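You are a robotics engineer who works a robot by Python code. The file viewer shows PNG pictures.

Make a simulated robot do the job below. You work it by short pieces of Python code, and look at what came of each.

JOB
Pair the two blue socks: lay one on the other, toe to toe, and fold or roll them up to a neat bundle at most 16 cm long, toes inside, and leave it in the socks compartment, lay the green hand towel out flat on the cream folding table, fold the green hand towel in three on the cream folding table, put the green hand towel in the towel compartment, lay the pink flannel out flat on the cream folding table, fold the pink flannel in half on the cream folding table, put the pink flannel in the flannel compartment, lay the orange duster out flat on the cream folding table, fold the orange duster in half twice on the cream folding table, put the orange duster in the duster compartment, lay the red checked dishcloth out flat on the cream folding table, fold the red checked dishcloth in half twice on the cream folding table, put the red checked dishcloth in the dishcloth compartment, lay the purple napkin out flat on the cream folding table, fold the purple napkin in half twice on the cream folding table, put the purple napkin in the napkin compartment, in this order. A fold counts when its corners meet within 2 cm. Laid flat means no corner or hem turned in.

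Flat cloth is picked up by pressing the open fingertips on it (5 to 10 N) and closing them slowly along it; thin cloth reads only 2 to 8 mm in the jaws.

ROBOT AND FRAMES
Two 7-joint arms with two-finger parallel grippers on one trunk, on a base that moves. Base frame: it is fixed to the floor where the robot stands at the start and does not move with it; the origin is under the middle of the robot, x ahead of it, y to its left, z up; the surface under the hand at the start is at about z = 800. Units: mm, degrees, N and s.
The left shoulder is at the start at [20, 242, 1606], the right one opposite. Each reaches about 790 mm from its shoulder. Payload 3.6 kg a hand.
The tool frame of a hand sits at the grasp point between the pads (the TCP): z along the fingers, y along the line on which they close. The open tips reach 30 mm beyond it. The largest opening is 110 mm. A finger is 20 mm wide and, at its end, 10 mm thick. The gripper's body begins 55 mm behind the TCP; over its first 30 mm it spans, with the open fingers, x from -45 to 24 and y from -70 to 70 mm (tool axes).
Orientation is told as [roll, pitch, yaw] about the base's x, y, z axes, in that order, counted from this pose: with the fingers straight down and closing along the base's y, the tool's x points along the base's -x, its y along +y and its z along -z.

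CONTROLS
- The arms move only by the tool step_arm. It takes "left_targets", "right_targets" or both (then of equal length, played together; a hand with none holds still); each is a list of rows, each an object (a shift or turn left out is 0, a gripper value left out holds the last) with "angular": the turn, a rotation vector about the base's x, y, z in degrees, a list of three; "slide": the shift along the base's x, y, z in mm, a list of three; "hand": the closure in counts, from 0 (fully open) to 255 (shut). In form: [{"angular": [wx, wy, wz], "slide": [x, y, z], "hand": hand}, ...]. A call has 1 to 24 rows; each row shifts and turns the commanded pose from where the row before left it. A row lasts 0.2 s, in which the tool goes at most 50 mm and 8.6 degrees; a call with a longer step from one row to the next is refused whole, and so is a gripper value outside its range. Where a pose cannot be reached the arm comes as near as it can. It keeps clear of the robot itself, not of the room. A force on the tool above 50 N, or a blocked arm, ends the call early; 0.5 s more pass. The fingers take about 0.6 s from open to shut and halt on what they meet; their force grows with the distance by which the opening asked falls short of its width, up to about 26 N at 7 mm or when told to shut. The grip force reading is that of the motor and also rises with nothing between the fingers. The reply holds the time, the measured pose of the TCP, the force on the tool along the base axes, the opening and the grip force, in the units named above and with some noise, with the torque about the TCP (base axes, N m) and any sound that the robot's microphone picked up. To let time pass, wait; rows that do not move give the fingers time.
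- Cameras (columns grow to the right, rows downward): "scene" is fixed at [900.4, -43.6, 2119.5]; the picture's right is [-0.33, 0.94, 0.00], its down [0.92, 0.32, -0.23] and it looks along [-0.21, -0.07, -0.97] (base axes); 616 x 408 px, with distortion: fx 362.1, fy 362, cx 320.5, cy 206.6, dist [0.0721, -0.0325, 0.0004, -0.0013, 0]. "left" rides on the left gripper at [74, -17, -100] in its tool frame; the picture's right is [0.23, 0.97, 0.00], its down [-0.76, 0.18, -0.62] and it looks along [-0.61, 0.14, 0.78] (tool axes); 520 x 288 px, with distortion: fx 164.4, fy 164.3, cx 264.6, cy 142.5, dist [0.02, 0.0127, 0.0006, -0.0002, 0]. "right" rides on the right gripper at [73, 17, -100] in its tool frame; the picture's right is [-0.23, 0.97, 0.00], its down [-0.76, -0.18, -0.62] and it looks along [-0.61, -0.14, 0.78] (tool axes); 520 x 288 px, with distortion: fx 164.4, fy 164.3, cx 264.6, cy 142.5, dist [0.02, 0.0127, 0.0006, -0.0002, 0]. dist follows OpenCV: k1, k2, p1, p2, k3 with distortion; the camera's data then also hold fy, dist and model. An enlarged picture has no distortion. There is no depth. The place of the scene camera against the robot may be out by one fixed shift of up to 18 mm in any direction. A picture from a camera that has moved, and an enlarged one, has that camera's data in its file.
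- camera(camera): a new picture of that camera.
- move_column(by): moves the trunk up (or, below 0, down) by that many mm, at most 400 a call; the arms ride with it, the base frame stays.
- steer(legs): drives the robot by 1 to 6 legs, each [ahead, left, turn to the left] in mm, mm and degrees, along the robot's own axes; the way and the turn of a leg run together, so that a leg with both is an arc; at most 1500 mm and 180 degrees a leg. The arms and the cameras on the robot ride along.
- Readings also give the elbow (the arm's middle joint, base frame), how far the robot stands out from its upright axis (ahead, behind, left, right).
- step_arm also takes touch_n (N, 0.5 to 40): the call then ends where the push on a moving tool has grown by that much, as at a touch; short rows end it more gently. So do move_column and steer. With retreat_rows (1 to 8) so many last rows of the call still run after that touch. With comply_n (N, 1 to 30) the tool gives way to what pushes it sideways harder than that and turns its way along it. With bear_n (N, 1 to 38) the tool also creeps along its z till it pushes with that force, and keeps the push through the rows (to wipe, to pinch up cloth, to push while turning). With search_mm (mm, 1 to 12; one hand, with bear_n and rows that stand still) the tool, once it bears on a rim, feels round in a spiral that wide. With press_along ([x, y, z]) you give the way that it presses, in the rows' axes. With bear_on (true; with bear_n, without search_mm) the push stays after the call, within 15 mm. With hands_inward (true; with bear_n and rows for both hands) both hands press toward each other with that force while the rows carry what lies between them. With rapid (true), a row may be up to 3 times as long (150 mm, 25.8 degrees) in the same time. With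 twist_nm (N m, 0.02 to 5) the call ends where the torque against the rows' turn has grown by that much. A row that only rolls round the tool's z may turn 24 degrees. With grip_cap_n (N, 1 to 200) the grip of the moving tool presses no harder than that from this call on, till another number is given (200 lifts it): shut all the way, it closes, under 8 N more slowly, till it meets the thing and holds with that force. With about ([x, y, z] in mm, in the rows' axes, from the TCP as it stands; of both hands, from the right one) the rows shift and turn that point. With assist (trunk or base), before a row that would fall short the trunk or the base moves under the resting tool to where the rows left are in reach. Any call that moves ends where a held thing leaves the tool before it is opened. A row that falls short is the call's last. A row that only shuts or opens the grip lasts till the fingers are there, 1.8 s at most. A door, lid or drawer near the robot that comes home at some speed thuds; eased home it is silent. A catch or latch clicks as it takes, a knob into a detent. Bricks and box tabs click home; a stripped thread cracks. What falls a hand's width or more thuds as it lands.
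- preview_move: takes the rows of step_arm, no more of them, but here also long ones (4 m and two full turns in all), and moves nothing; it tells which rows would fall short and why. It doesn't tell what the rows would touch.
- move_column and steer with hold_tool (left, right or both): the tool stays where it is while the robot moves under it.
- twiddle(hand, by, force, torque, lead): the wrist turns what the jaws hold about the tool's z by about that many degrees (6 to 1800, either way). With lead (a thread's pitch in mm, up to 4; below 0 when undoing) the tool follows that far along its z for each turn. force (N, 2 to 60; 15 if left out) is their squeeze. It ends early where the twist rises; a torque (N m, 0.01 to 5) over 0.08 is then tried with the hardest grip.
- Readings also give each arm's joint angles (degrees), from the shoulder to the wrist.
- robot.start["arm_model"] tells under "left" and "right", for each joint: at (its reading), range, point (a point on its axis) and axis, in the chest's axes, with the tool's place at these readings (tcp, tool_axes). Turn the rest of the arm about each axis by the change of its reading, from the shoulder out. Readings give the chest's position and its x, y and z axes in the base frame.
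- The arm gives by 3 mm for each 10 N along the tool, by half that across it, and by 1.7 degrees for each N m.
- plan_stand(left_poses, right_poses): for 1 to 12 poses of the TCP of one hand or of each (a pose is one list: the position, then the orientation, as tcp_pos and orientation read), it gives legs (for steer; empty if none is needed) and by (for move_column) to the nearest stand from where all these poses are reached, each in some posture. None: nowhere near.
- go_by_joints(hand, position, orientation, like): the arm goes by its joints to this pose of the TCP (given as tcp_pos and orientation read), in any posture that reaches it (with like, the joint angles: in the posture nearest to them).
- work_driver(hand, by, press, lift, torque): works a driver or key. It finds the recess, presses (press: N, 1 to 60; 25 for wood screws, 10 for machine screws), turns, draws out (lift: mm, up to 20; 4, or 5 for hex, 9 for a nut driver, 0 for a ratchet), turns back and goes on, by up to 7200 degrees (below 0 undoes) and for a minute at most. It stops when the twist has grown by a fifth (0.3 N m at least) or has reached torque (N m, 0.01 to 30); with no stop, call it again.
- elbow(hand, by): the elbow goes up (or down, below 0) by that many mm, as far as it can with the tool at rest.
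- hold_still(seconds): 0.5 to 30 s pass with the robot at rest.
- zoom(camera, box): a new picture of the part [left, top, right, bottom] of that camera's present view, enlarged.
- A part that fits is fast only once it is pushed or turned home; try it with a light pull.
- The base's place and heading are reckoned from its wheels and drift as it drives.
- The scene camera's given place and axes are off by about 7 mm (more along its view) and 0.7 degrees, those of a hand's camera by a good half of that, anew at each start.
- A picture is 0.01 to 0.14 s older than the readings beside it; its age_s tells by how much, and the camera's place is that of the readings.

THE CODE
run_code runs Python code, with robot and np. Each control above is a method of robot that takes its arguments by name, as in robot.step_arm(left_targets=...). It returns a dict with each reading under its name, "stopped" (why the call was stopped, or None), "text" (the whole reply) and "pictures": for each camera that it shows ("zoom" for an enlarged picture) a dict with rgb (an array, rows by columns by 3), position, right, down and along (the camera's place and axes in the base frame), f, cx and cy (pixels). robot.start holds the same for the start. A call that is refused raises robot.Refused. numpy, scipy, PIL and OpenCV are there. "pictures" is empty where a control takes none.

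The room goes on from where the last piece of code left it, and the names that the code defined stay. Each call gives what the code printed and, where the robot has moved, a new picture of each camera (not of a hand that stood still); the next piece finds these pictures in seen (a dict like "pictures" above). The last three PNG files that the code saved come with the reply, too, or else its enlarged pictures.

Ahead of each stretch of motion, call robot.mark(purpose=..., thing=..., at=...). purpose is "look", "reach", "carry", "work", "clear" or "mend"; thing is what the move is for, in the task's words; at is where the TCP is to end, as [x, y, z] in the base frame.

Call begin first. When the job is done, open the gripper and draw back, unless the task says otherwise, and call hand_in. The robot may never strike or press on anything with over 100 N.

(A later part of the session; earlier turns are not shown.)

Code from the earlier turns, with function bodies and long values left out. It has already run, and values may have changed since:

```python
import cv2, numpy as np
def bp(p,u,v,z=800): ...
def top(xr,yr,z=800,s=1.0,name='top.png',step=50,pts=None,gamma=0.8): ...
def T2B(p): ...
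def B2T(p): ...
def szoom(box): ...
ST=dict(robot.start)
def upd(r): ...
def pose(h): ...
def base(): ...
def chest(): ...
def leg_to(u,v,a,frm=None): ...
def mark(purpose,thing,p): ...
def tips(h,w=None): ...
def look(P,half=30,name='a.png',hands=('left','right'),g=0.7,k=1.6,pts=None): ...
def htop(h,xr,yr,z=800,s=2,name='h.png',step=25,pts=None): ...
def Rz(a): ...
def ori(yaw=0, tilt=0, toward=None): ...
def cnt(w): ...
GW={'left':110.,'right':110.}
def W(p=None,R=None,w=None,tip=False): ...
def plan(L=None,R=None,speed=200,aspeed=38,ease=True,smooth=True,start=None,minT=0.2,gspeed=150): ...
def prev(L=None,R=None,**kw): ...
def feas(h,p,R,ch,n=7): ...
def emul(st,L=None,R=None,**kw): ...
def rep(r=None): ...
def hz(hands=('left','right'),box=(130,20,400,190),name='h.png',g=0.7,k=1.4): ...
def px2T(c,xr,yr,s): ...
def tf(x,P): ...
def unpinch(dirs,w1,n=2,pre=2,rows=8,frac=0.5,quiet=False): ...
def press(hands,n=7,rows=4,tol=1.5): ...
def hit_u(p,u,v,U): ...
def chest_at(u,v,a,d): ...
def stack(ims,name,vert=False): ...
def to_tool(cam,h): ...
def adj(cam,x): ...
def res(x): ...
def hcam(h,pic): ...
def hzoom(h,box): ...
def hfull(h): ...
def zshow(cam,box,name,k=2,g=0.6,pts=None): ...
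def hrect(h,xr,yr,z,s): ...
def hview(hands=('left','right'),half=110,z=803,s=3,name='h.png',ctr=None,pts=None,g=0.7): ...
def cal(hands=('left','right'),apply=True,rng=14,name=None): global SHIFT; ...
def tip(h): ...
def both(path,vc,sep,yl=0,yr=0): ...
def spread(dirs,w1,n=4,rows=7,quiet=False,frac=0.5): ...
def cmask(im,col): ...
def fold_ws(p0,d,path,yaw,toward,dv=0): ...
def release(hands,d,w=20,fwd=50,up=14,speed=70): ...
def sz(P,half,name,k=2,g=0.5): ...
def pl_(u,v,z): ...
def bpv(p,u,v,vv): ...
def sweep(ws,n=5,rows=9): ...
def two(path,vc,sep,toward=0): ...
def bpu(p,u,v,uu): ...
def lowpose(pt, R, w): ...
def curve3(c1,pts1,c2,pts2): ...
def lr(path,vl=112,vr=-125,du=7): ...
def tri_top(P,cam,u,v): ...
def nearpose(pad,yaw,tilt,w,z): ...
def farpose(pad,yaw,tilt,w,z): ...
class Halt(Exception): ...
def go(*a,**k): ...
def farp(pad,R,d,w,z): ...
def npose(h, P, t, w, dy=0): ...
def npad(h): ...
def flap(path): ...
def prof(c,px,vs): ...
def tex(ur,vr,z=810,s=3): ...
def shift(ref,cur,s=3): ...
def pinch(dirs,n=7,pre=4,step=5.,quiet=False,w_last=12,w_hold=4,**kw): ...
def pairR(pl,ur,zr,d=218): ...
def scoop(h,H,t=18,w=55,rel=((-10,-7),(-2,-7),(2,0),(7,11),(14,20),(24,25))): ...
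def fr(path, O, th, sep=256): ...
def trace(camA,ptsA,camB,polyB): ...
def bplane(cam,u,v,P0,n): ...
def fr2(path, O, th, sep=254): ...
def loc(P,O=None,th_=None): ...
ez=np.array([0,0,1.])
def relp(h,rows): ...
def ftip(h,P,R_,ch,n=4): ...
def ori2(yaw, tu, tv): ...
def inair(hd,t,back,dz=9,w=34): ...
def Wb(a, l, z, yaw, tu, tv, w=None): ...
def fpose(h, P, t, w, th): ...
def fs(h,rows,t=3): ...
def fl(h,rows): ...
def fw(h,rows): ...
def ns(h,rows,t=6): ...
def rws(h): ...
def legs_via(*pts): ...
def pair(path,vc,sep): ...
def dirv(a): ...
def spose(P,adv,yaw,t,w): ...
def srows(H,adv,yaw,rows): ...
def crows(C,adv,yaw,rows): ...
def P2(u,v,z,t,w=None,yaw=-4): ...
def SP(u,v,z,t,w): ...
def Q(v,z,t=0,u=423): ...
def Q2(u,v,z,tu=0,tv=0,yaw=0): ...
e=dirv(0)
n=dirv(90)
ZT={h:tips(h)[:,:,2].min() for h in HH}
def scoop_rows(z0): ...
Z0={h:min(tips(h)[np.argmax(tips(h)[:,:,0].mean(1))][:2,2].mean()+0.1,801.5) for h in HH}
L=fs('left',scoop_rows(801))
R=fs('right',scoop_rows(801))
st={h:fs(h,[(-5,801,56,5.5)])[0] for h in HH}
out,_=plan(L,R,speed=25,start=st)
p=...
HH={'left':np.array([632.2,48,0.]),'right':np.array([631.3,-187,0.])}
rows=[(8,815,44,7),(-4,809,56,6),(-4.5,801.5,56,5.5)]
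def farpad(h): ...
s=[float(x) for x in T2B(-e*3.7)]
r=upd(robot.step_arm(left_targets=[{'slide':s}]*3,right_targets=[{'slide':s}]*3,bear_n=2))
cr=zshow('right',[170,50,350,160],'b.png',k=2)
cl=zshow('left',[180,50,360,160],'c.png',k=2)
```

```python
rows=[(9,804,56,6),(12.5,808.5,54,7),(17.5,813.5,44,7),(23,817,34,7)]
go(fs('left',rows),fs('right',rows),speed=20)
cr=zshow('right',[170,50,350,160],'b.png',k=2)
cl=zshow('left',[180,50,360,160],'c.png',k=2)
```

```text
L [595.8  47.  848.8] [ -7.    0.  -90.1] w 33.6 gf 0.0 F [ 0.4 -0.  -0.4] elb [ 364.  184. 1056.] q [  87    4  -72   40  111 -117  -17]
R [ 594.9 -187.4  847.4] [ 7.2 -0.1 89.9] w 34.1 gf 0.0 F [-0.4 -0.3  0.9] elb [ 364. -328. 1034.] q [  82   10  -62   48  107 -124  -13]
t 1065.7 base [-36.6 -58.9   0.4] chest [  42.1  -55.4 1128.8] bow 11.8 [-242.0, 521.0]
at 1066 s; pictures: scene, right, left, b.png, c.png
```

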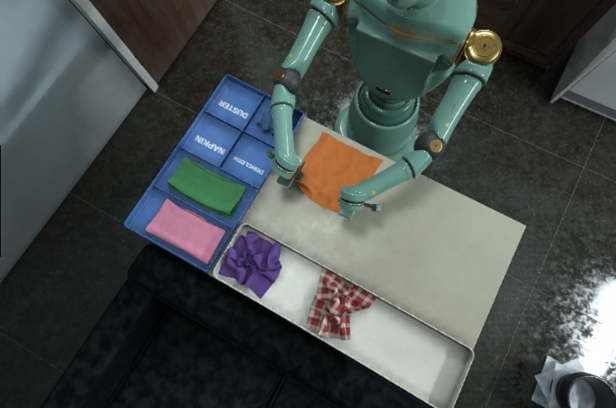

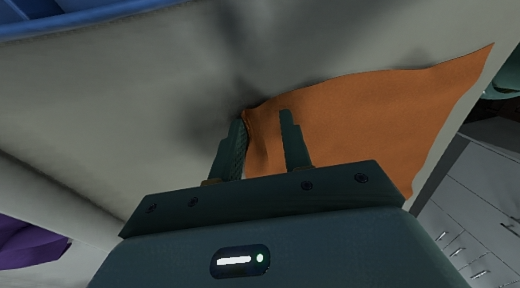

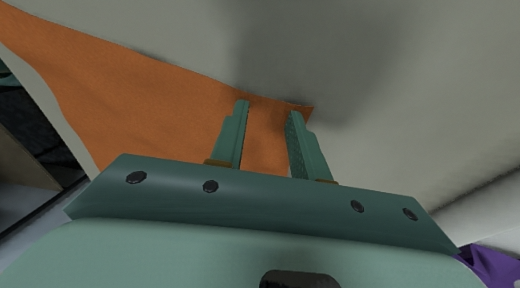

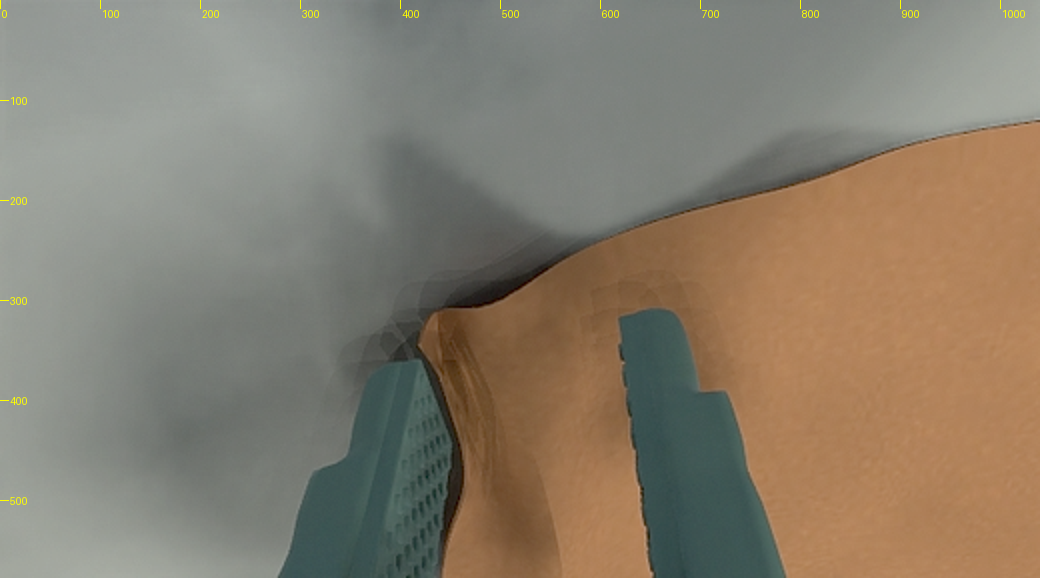

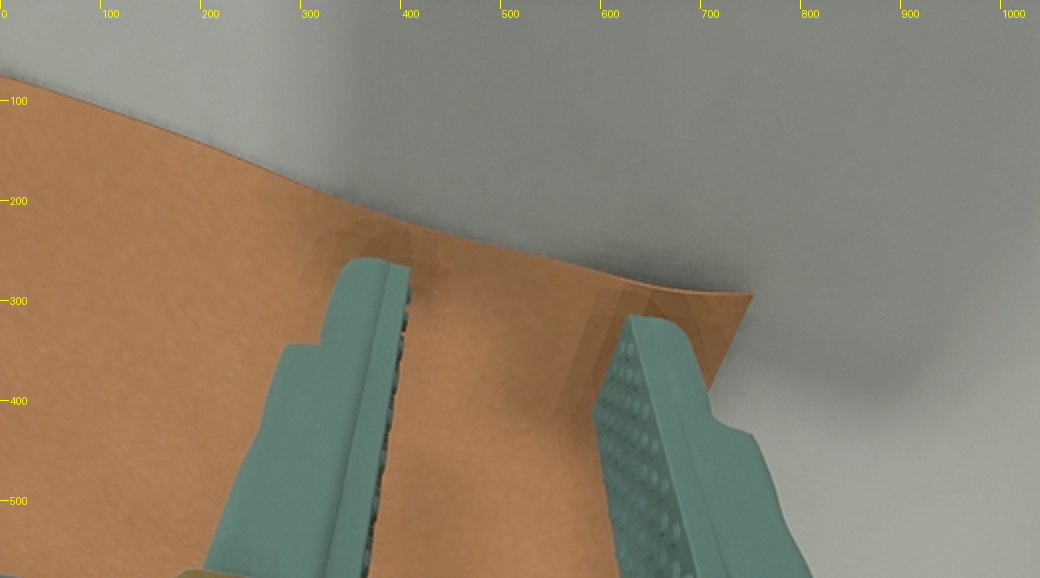

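```python
print(bp(cl,753,295,802),bp(cl,709,390,802))
mark('mend','orange duster',[612,48,833])
R=fs('right',[(23,816,20,7),(23,814.5,12,7),(22,810,10,7),(21.5,807,9,7)])
L=fs('left',[(12,816,42,7),(0,813,52,6),(-5.5,807,56,5),(-6,801.8,56,4.5)])
go(L,R,speed=30,gspeed=40)
cr=zshow('right',[190,60,330,150],'b.png',k=2)
cl=zshow('left',[240,80,330,140],'c.png',k=2)
print(farpad('left'))
```

```text
[630.2  61.8 802. ] [630.1  42.  802. ]
L [613.3  49.8 833.7] [ -4.5  -0.3 -90.1] w 55.6 gf 0.2 F [-0.3  0.5  0.6] elb [ 363.  162. 1054.] q [  87    0  -72   31  105 -110  -26]
R [ 608.1 -186.9  839.4] [ 6.9  0.  89.8] w 8.3 gf 0.0 F [-0.1  0.4  0. ] elb [ 365. -302. 1040.] q [  83    6  -62   38  102 -119  -21]
t 1068.2 base [-36.6 -58.9   0.4] chest [  42.1  -55.1 1128.8] bow 11.8 [-242.0, 521.0]
[638.7  49.6 801.6]
at 1068 s; pictures: scene, right, left, b.png, c.png
```

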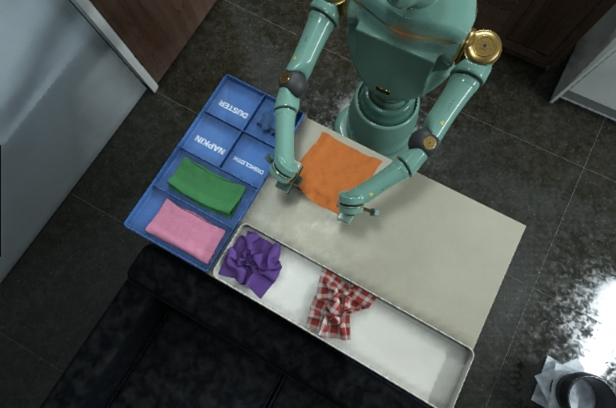

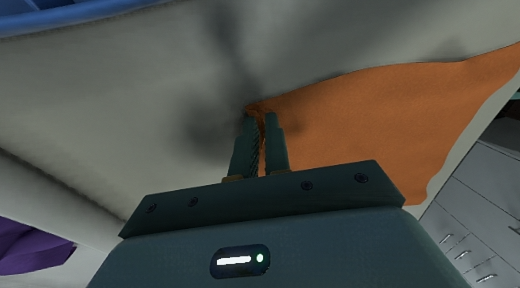

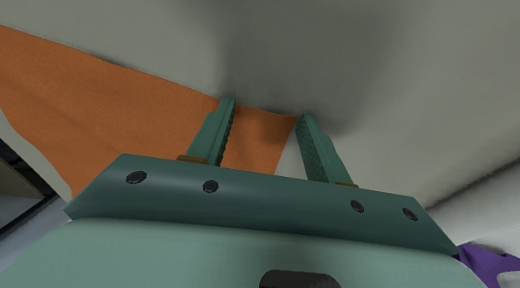

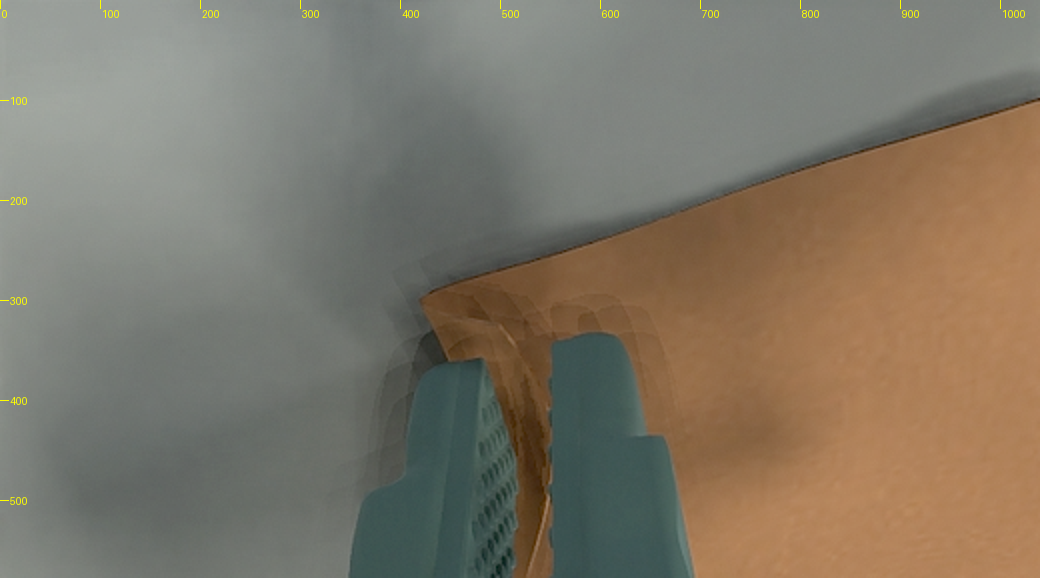

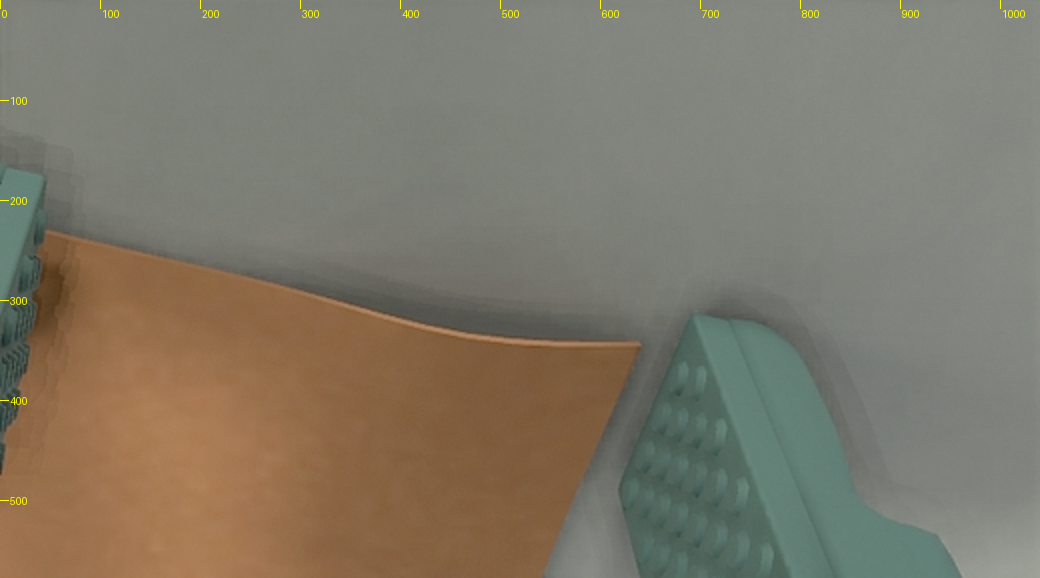

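```python
s=T2B(e*1.5)
r=upd(robot.step_arm(right_targets=[{'slide':[0,0,-2.0]},{'hand':255,'slide':[float(x) for x in s]},{'hand':255,'slide':[0,0,0]}]));GW['right']=0;rep(r)
HH['left']=np.array([630.2,48.5,0.])
s=[float(x) for x in T2B(-e*2.7+n*-0.4)]
r=upd(robot.step_arm(left_targets=[{'slide':[0,0,0]}]+[{'slide':s}]*3,bear_n=1.5));print(farpad('left'),B2T(ST['left_contact_force']))
cl=zshow('left',[240,80,330,140],'c.png',k=2)
cr=zshow('right',[190,60,330,150],'b.png',k=2)
```

```text
L [613.   49.4 833.6] [ -4.6  -0.3 -90.1] w 55.6 gf 0.2 F [-0.3 -0.6  0.2] elb [ 363.  162. 1054.] q [  87    0  -72   31  105 -110  -26]
R [ 610.6 -186.1  837.2] [ 6.9  0.  89.8] w 1.6 gf 26.4 F [0.1 0.4 1. ] elb [ 366. -296. 1039.] q [  84    5  -62   37  102 -119  -22]
t 1069.1 base [-36.6 -58.9   0.4] chest [  42.   -55.5 1128.8] bow 11.8 [-242.0, 521.0]
[630.6  46.9 800.7] [1.5 0.  2.9]
at 1070 s; pictures: scene, right, left, c.png, b.png
```

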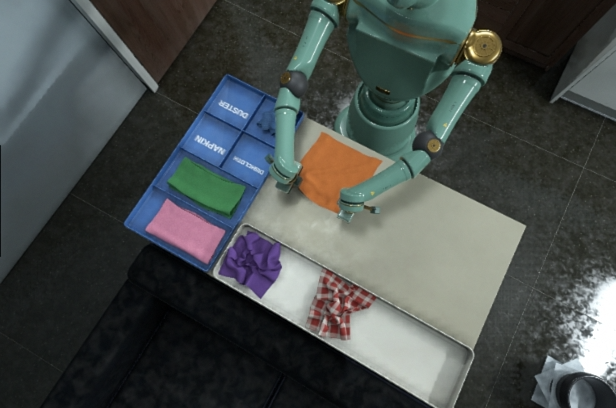

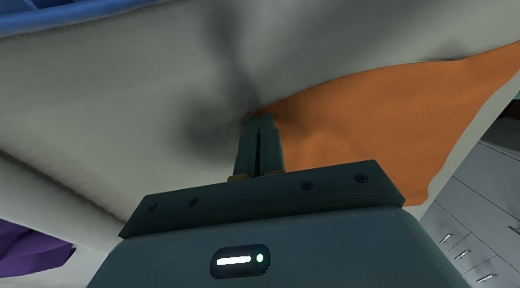

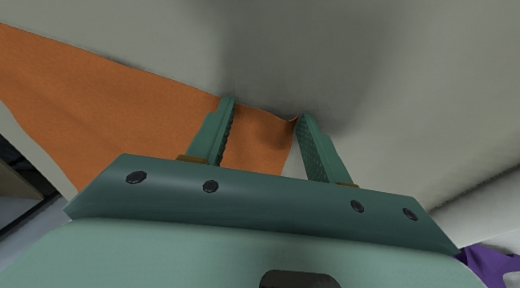

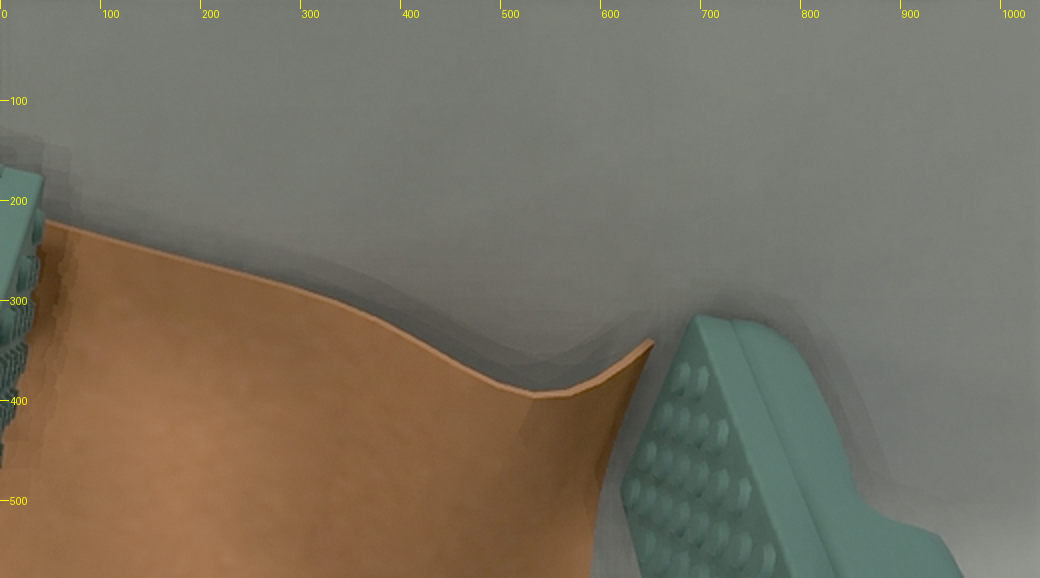

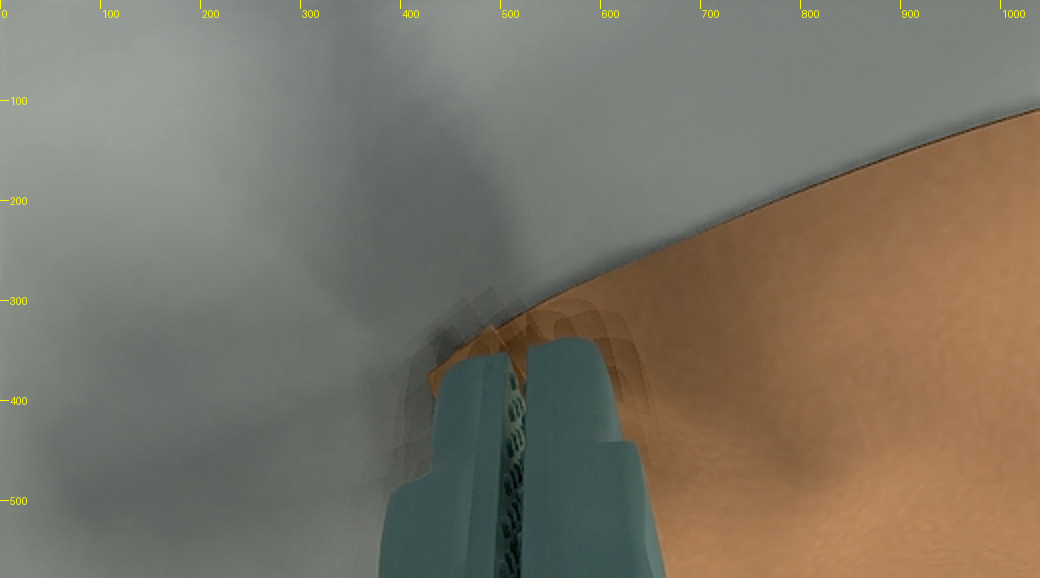

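```python
HH['left']=np.array([630.2,47,0.])
go(fs('left',[(0.5,803.5,56,7),(2.5,808,56,9)]),None,speed=20)
cl=zshow('left',[240,80,330,140],'c.png',k=2)
```

```text
L [604.9  47.5 842.1] [ -9.3   0.1 -89.8] w 55.3 gf 0.1 F [-0.4 -0.3 -0.8] elb [ 364.  135. 1068.] q [  89   -4  -70   21  108 -115  -28]
R [ 610.8 -185.8  837.2] [ 6.9  0.  89.8] w 1.6 gf 25.9 F [ 0.6 -1.7  0.9] elb [ 366. -296. 1039.] q [  84    5  -62   37  102 -119  -22]
t 1071.6 base [-36.6 -58.9   0.4] chest [  42.1  -55.2 1128.8] bow 11.8 [-243.0, 520.0]
at 1072 s; pictures: scene, left, c.png
```

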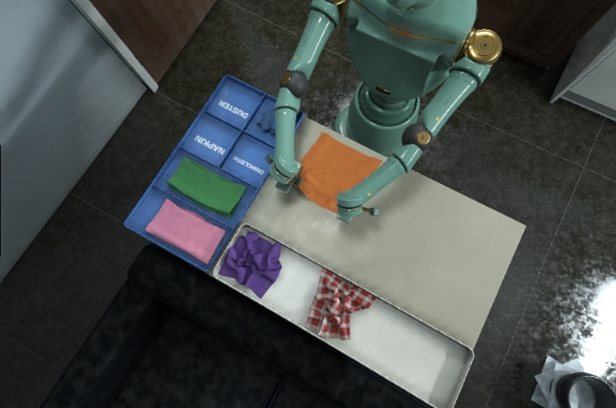

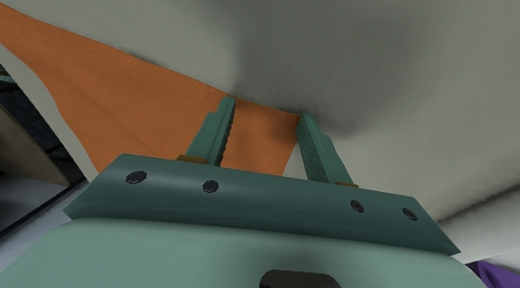

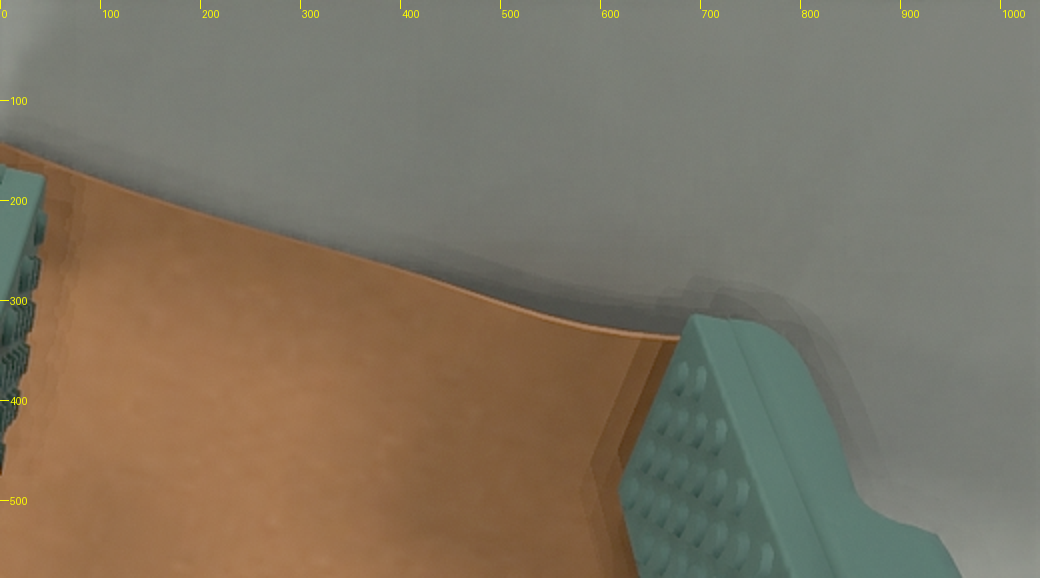

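```python
go(fs('left',[(-5,807,56,7),(-7,801.6,56,6.5)]),None,speed=35,quiet=True)
cl0=zshow('left',[240,80,330,140],'b.png',k=2);print(farpad('left'),B2T(ST['left_contact_force']))
d=farpad('left')[0]-633.6
s=[float(x) for x in T2B(-e*d/2)]
r=upd(robot.step_arm(left_targets=[{'slide':s}]*2,bear_n=1.0));print(farpad('left'),B2T(ST['left_contact_force']))
cl=zshow('left',[240,80,330,140],'c.png',k=2)
```

```text
[637.2  47.3 800.9] [-0.5  0.9  2.3]
[634.8  47.1 800.1] [1.4 0.7 1.2]
at 1073 s; pictures: scene, left, b.png, c.png
```

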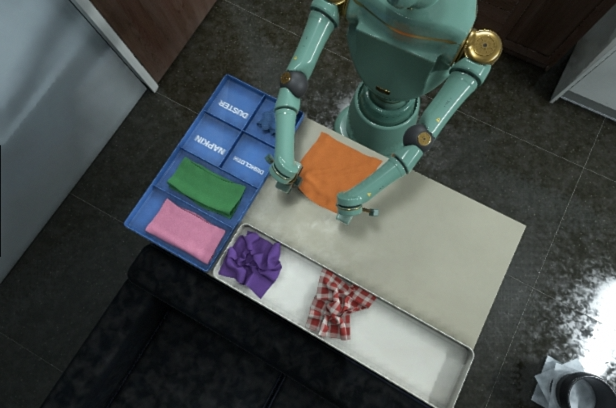

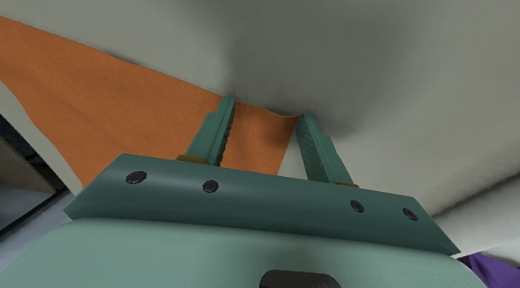

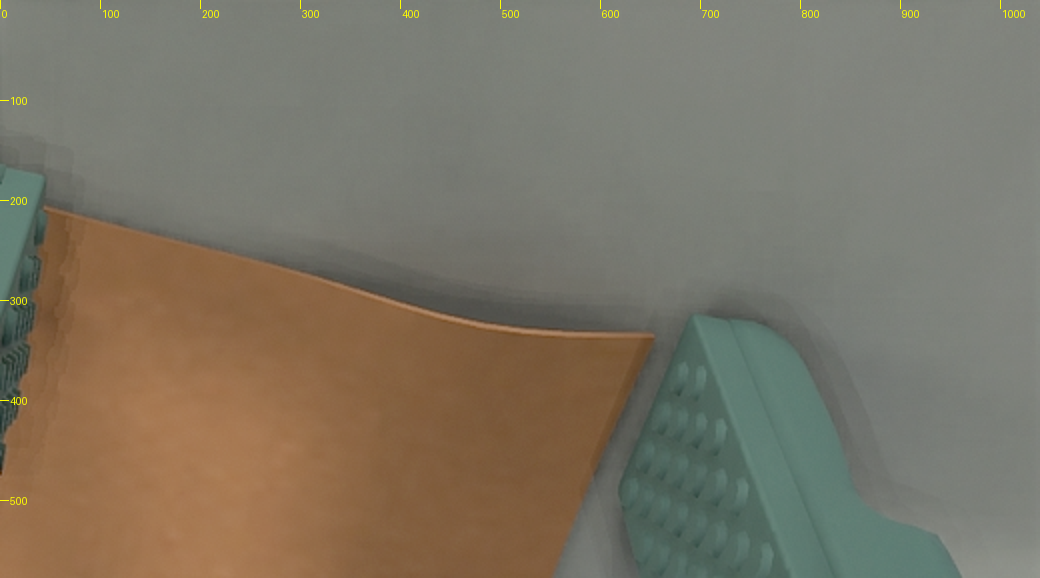

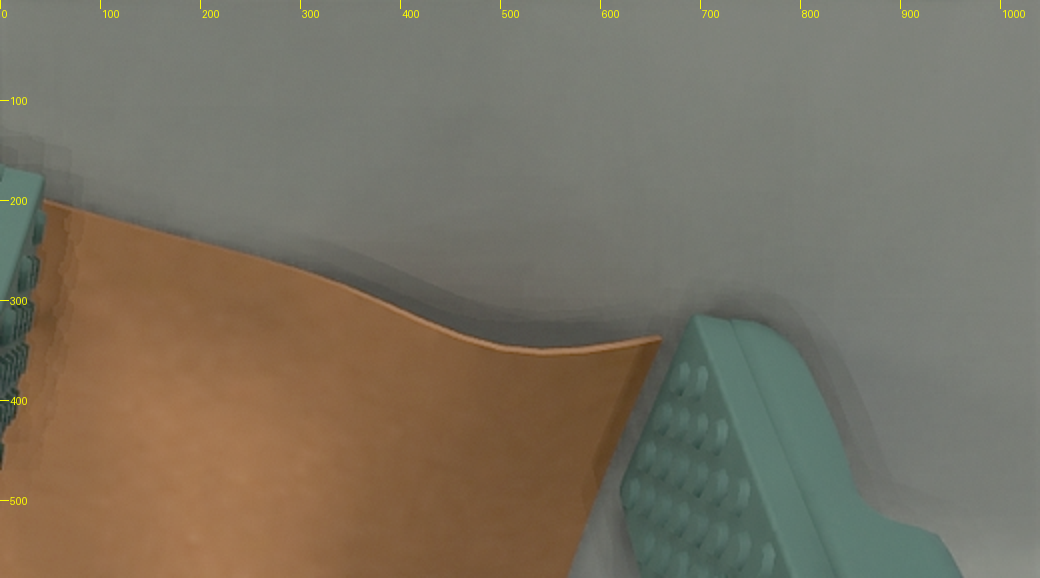

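```python
rows=[{'slide':[float(x) for x in T2B(-e*a+ez*b)]} for a,b in ((1.0,3.5),(2.0,4.5),(3.0,4.0))]
r=upd(robot.step_arm(left_targets=rows));print(farpad('left'))
cl=zshow('left',[240,80,330,140],'c.png',k=2)
```

```text
[625.6  47.4 811.8]
at 1074 s; pictures: scene, left, c.png
```

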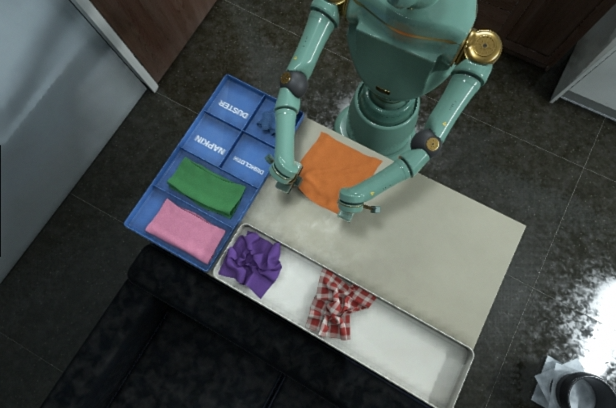

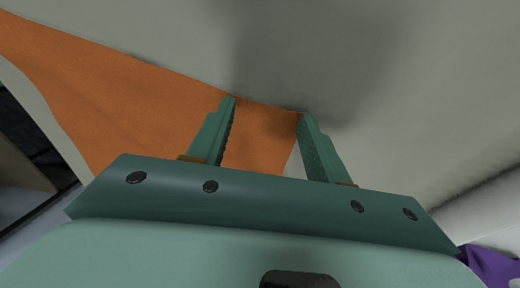

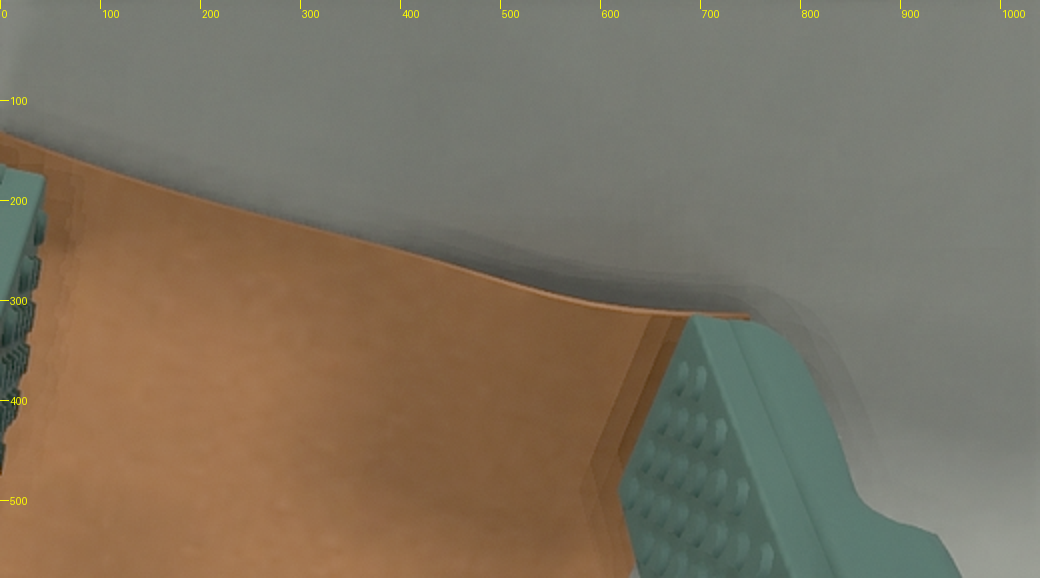

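```python
mark('mend','orange duster',[603,47,833])
go(fs('left',[(-5,809,44,5),(-6.5,802,36,4)]),None,speed=40,quiet=True)
r=press(['left'],n=3,rows=2);print(tips('left'))
r=pinch({'left':-e},n=3,pre=1,step=5)
cl=zshow('left',[200,60,340,150],'c.png',k=2);print(tip('left'),tip('right'))
```

```text
[[[602.3  37.9 802.8]
  [602.3  57.9 802.8]
  [592.4  57.9 803.5]
  [592.4  37.9 803.5]]

 [[637.4  37.9 800.5]
  [637.4  57.9 800.5]
  [647.3  57.9 799.8]
  [647.3  37.9 799.9]]]
L [605.9  47.  831.2] [ -3.7  -0.4 -89.9] w 2.3 gf 5.6 F [ 0.7 -0.3  2.3] elb [ 362.  179. 1047.] q [  85    3  -71   38  104 -110  -22]
R [ 611.1 -185.9  837.5] [ 6.9  0.  89.8] w 1.6 gf 25.9 F [0.  0.  0.6] elb [ 363. -297. 1040.] q [  84    5  -62   36  102 -119  -22]
t 1079.6 base [-36.6 -58.9   0.4] chest [  41.9  -55.4 1128.8] bow 11.8 [-243.0, 520.0]
[604.   46.8 801.3] [ 607.5 -185.9  807.7]
at 1080 s; pictures: scene, left, c.png
```

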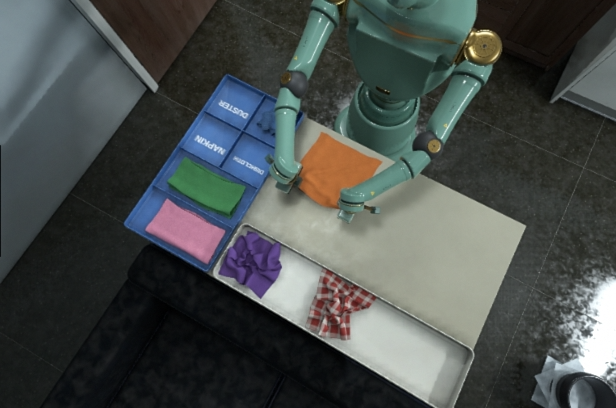

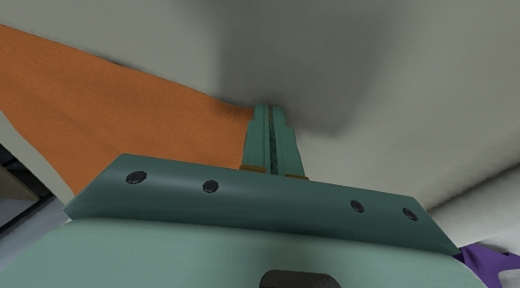

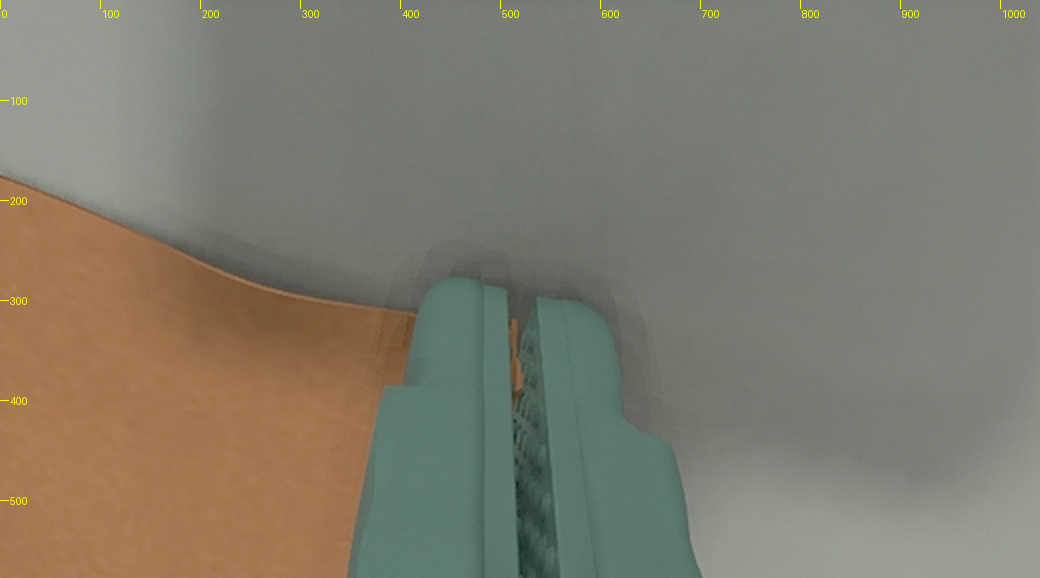

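```python
NC={'left':np.array([365.,73,0.]),'right':np.array([370.,-193,0.])}
LAT={'left':-16,'right':16}
GW['left']=GW['right']=0
rows=[(222,835,0),(190,870,2),(160,892,5),(124,897,9),(90,886,14),(66,866,21),(54,850,25)]
L=fl('left',rows);R=fl('right',rows)
for i in range(3): 
    L[i][0][1]-=(3-i)*2.5;R[i][0][1]-=(3-i)*2.5
print([np.linalg.norm(a[0]-b[0]).round(1) for a,b in zip(L,R)])
ex=[(29,829,26),(19,818,26)];ex2=[(20,819,25,14),(15,824,23,24),(15,842,15,40),(17,862,8,50)]
print(prev(L+fl('left',ex)+fw('left',ex2),R+fl('right',ex)+fw('right',ex2))[1][:300])
mark('work','orange duster',[407,57,877])
try: go(L[:1],R[:1],speed=70)
except Halt as ex: print('halt',ex)
cr=zshow('right',[150,40,370,175],'b.png',k=2)
cl=zshow('left',[170,40,390,175],'c.png',k=2)
```

```text
[np.float64(234.1), np.float64(234.1), np.float64(234.1), np.float64(234.1), np.float64(234.1), np.float64(234.1), np.float64(234.1)]
every row is in reach
L [587.   49.5 864.5] [ -0.2   0.2 -90.2] w 2.3 gf 5.2 F [-0.5  0.   0.2] elb [ 356.  224. 1045.] q [  85   12  -72   59  107 -115   -8]
R [ 590.9 -184.9  864.5] [ 0.1 -0.2 90.2] w 1.6 gf 26.4 F [ 0.1  0.1 -0.4] elb [ 354. -355. 1031.] q [  81   15  -63   62  104 -122   -8]
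t 1080.9 base [-36.6 -58.9   0.4] chest [  42.2  -55.5 1128.7] bow 11.8 [-243.0, 520.0]
at 1081 s; pictures: scene, right, left, b.png, c.png
```

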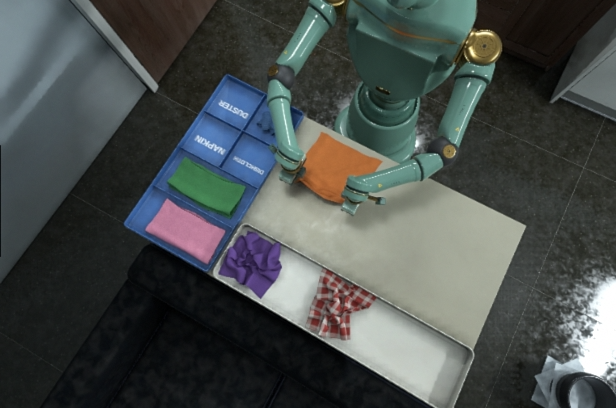

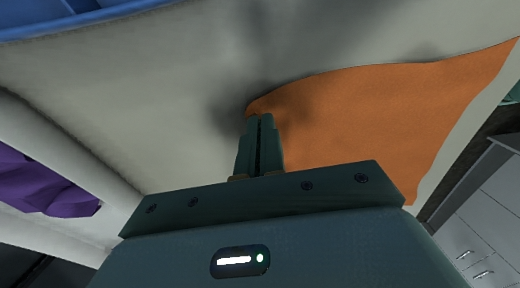

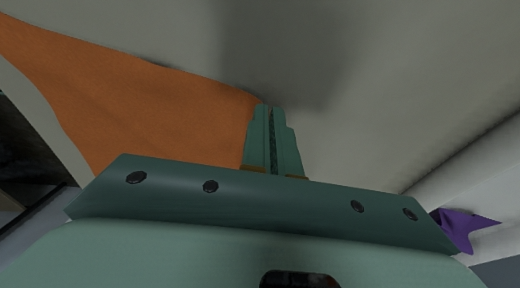

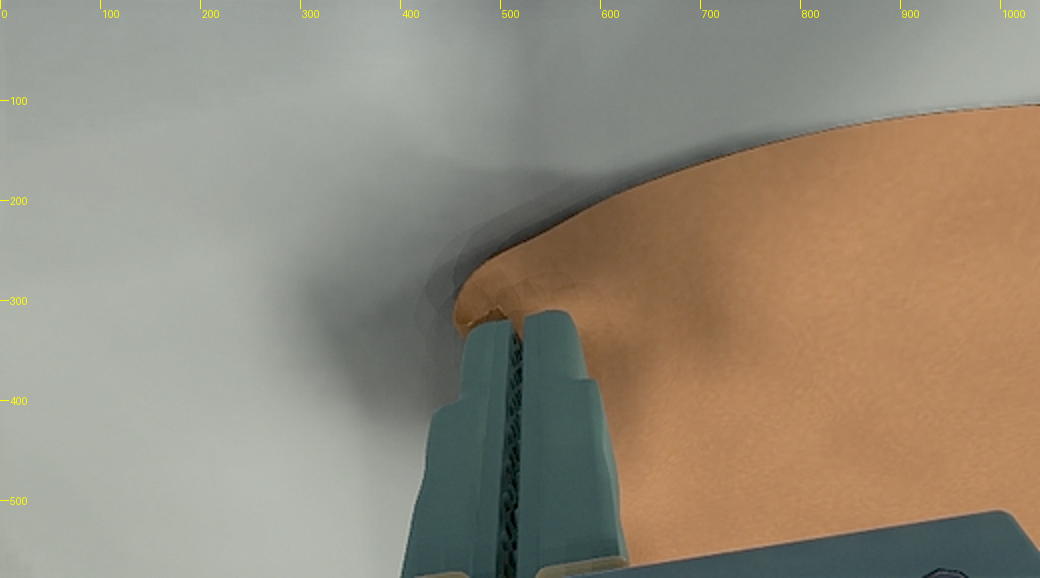

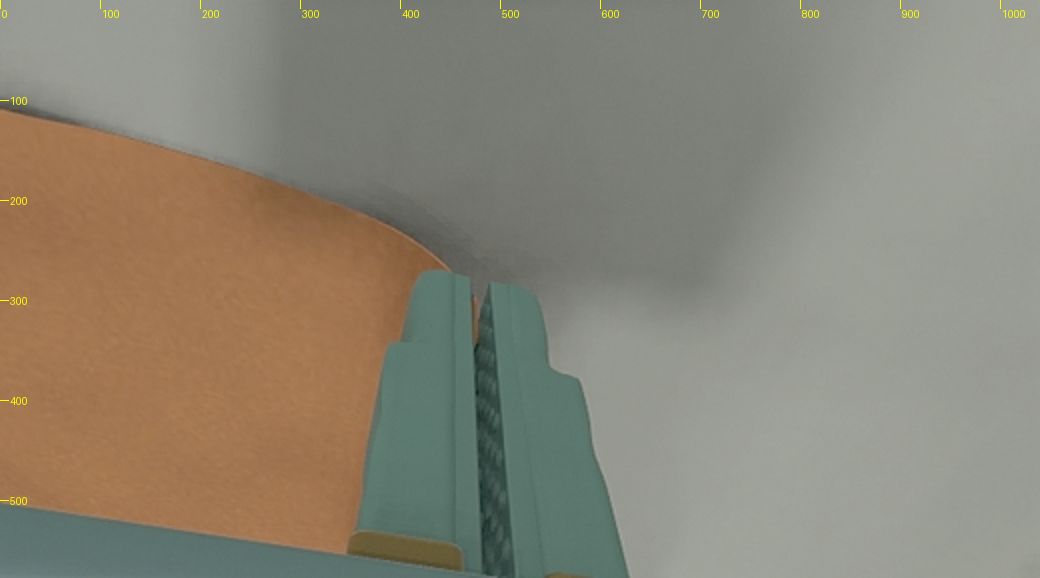

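```python
try: go(L[1:],R[1:],speed=110)
except Halt as ex: print('halt',ex)
top((320,620),(-250,130),802,2.6,'a.png')
cr=zshow('right',[150,40,370,175],'b.png',k=2)
cl=zshow('left',[170,40,390,175],'c.png',k=2)
```

```text
L [406.8  57.5 876.1] [ 24.9   0.  -90. ] w 2.3 gf 5.6 F [ 0.1 -0.5  0.4] elb [ 313.  348. 1033.] q [  81   36  -85  130   87 -118   40]
R [ 411.8 -177.2  877.3] [-24.8   0.1  90. ] w 1.6 gf 26.2 F [0.2 0.3 0.7] elb [ 303. -460.  999.] q [  73   37  -76  131   88 -125   38]
t 1083.8 base [-36.6 -58.9   0.4] chest [  41.8  -55.5 1129. ] bow 11.8 [-243.0, 520.0]
at 1084 s; pictures: scene, right, left, a.png, b.png, c.png
```

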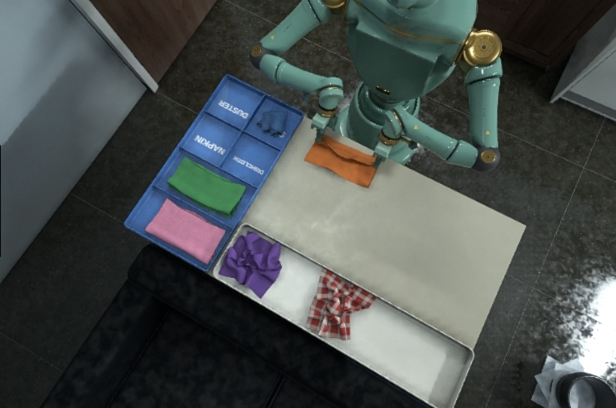

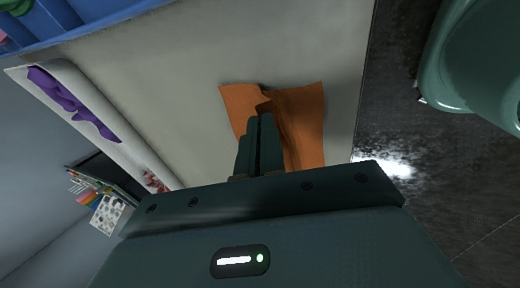

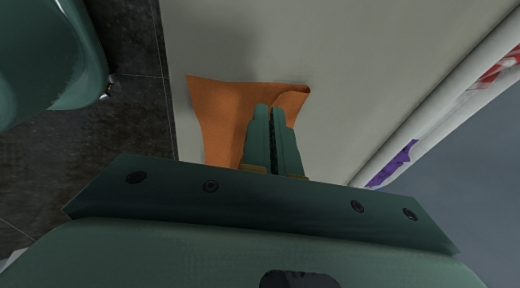

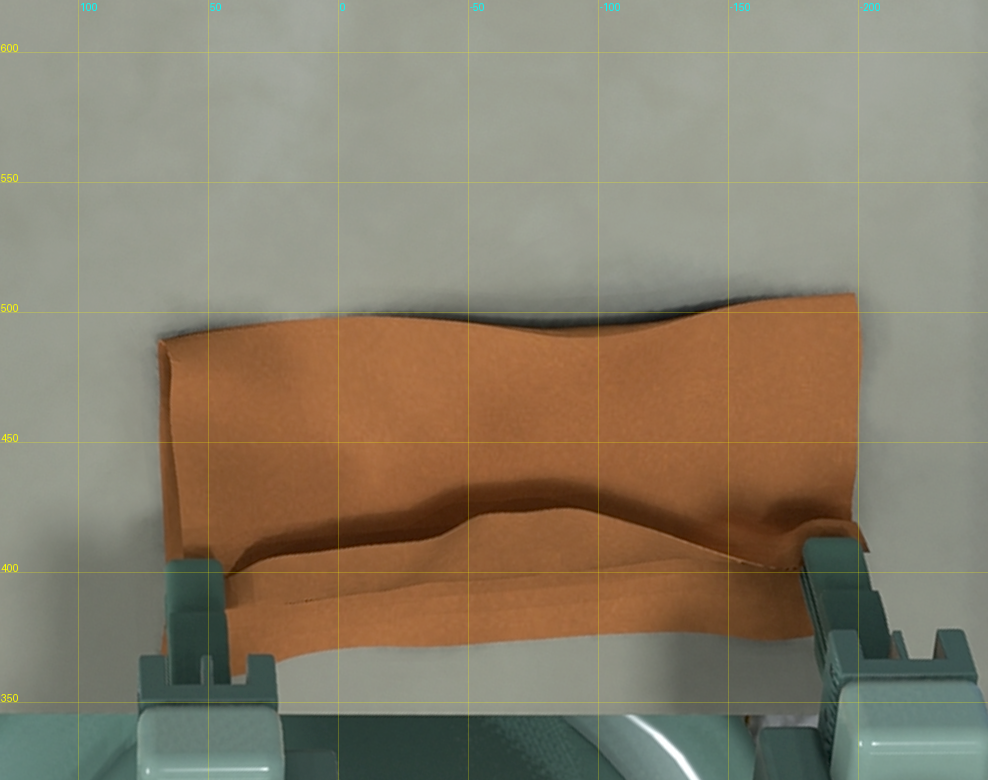

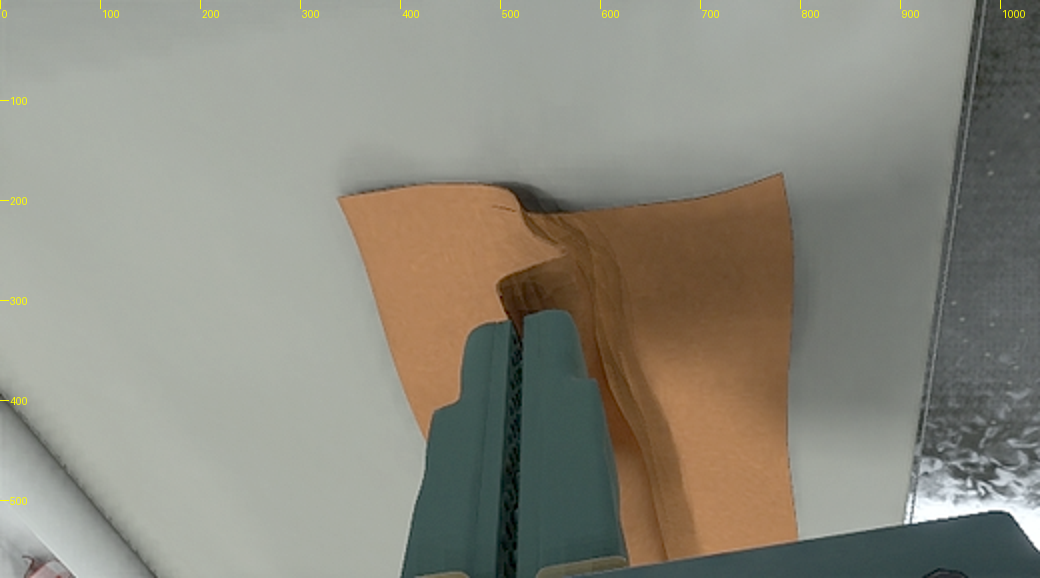

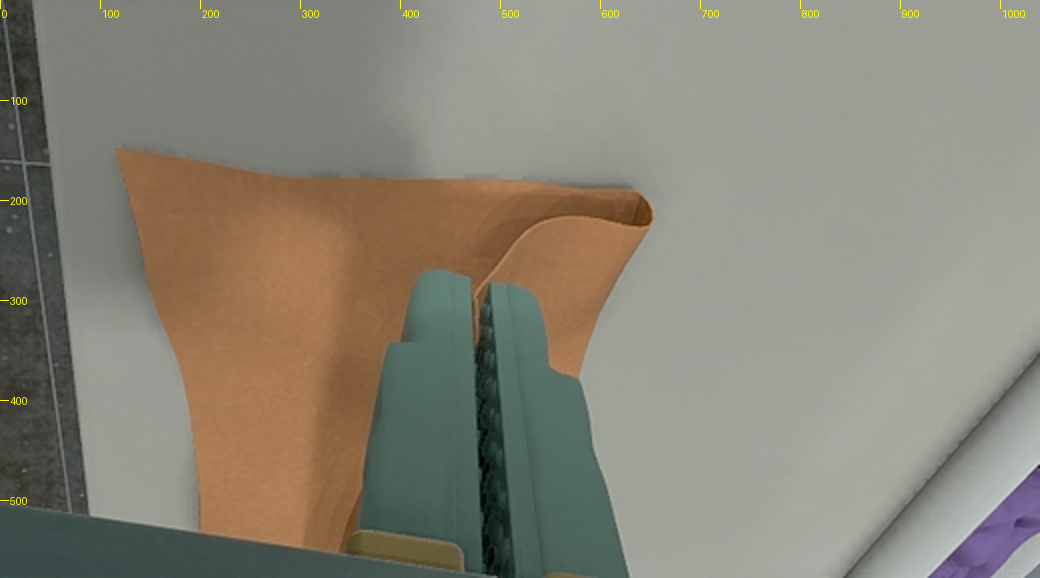

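```python
a=bp(cr,782,173,802);b=bp(cl,116,147,802);print(a,b,bp(cr,339,197,806),bp(cl,650,210,808))
NC={'left':np.array([b[0],b[1],0.]),'right':np.array([a[0],a[1],0.])}
LAT={'left':-13,'right':14}
mark('work','orange duster',[375,60,855])
L=fl('left',[(44,840,30),(34,830,33)]);R=fl('right',[(34,840,30),(21,830,33)])
print([np.linalg.norm(a[0]-b[0]).round(1) for a,b in zip(L,R)])
try: go(L,R,speed=60)
except Halt as ex: print('halt',ex)
top((320,560),(-230,110),802,3.0,'a.png')
cr=zshow('right',[150,40,370,175],'b.png',k=2)
cl=zshow('left',[170,40,390,175],'c.png',k=2)
```

```text
[ 381.2 -195.8  802. ] [359.4  73.7 802. ] [ 503.9 -199.7  806. ] [494.1  70.  808. ]
[np.float64(242.8), np.float64(242.7)]
L [375.5  60.5 854.5] [ 33.   -0.1 -90. ] w 2.3 gf 6.1 F [ 0.7 -0.2 -0.3] elb [ 300.  350. 1005.] q [  76   36  -91  138   73 -123   49]
R [ 387.2 -181.5  853.5] [-33.3   0.1  90. ] w 1.6 gf 26.3 F [-0.6  0.2  0.2] elb [ 282. -470.  977.] q [  66   39  -81  138   71 -126   43]
t 1085.4 base [-36.6 -58.9   0.4] chest [  41.8  -55.5 1129. ] bow 11.8 [-243.0, 520.0]
at 1086 s; pictures: scene, right, left, a.png, b.png, c.png
```

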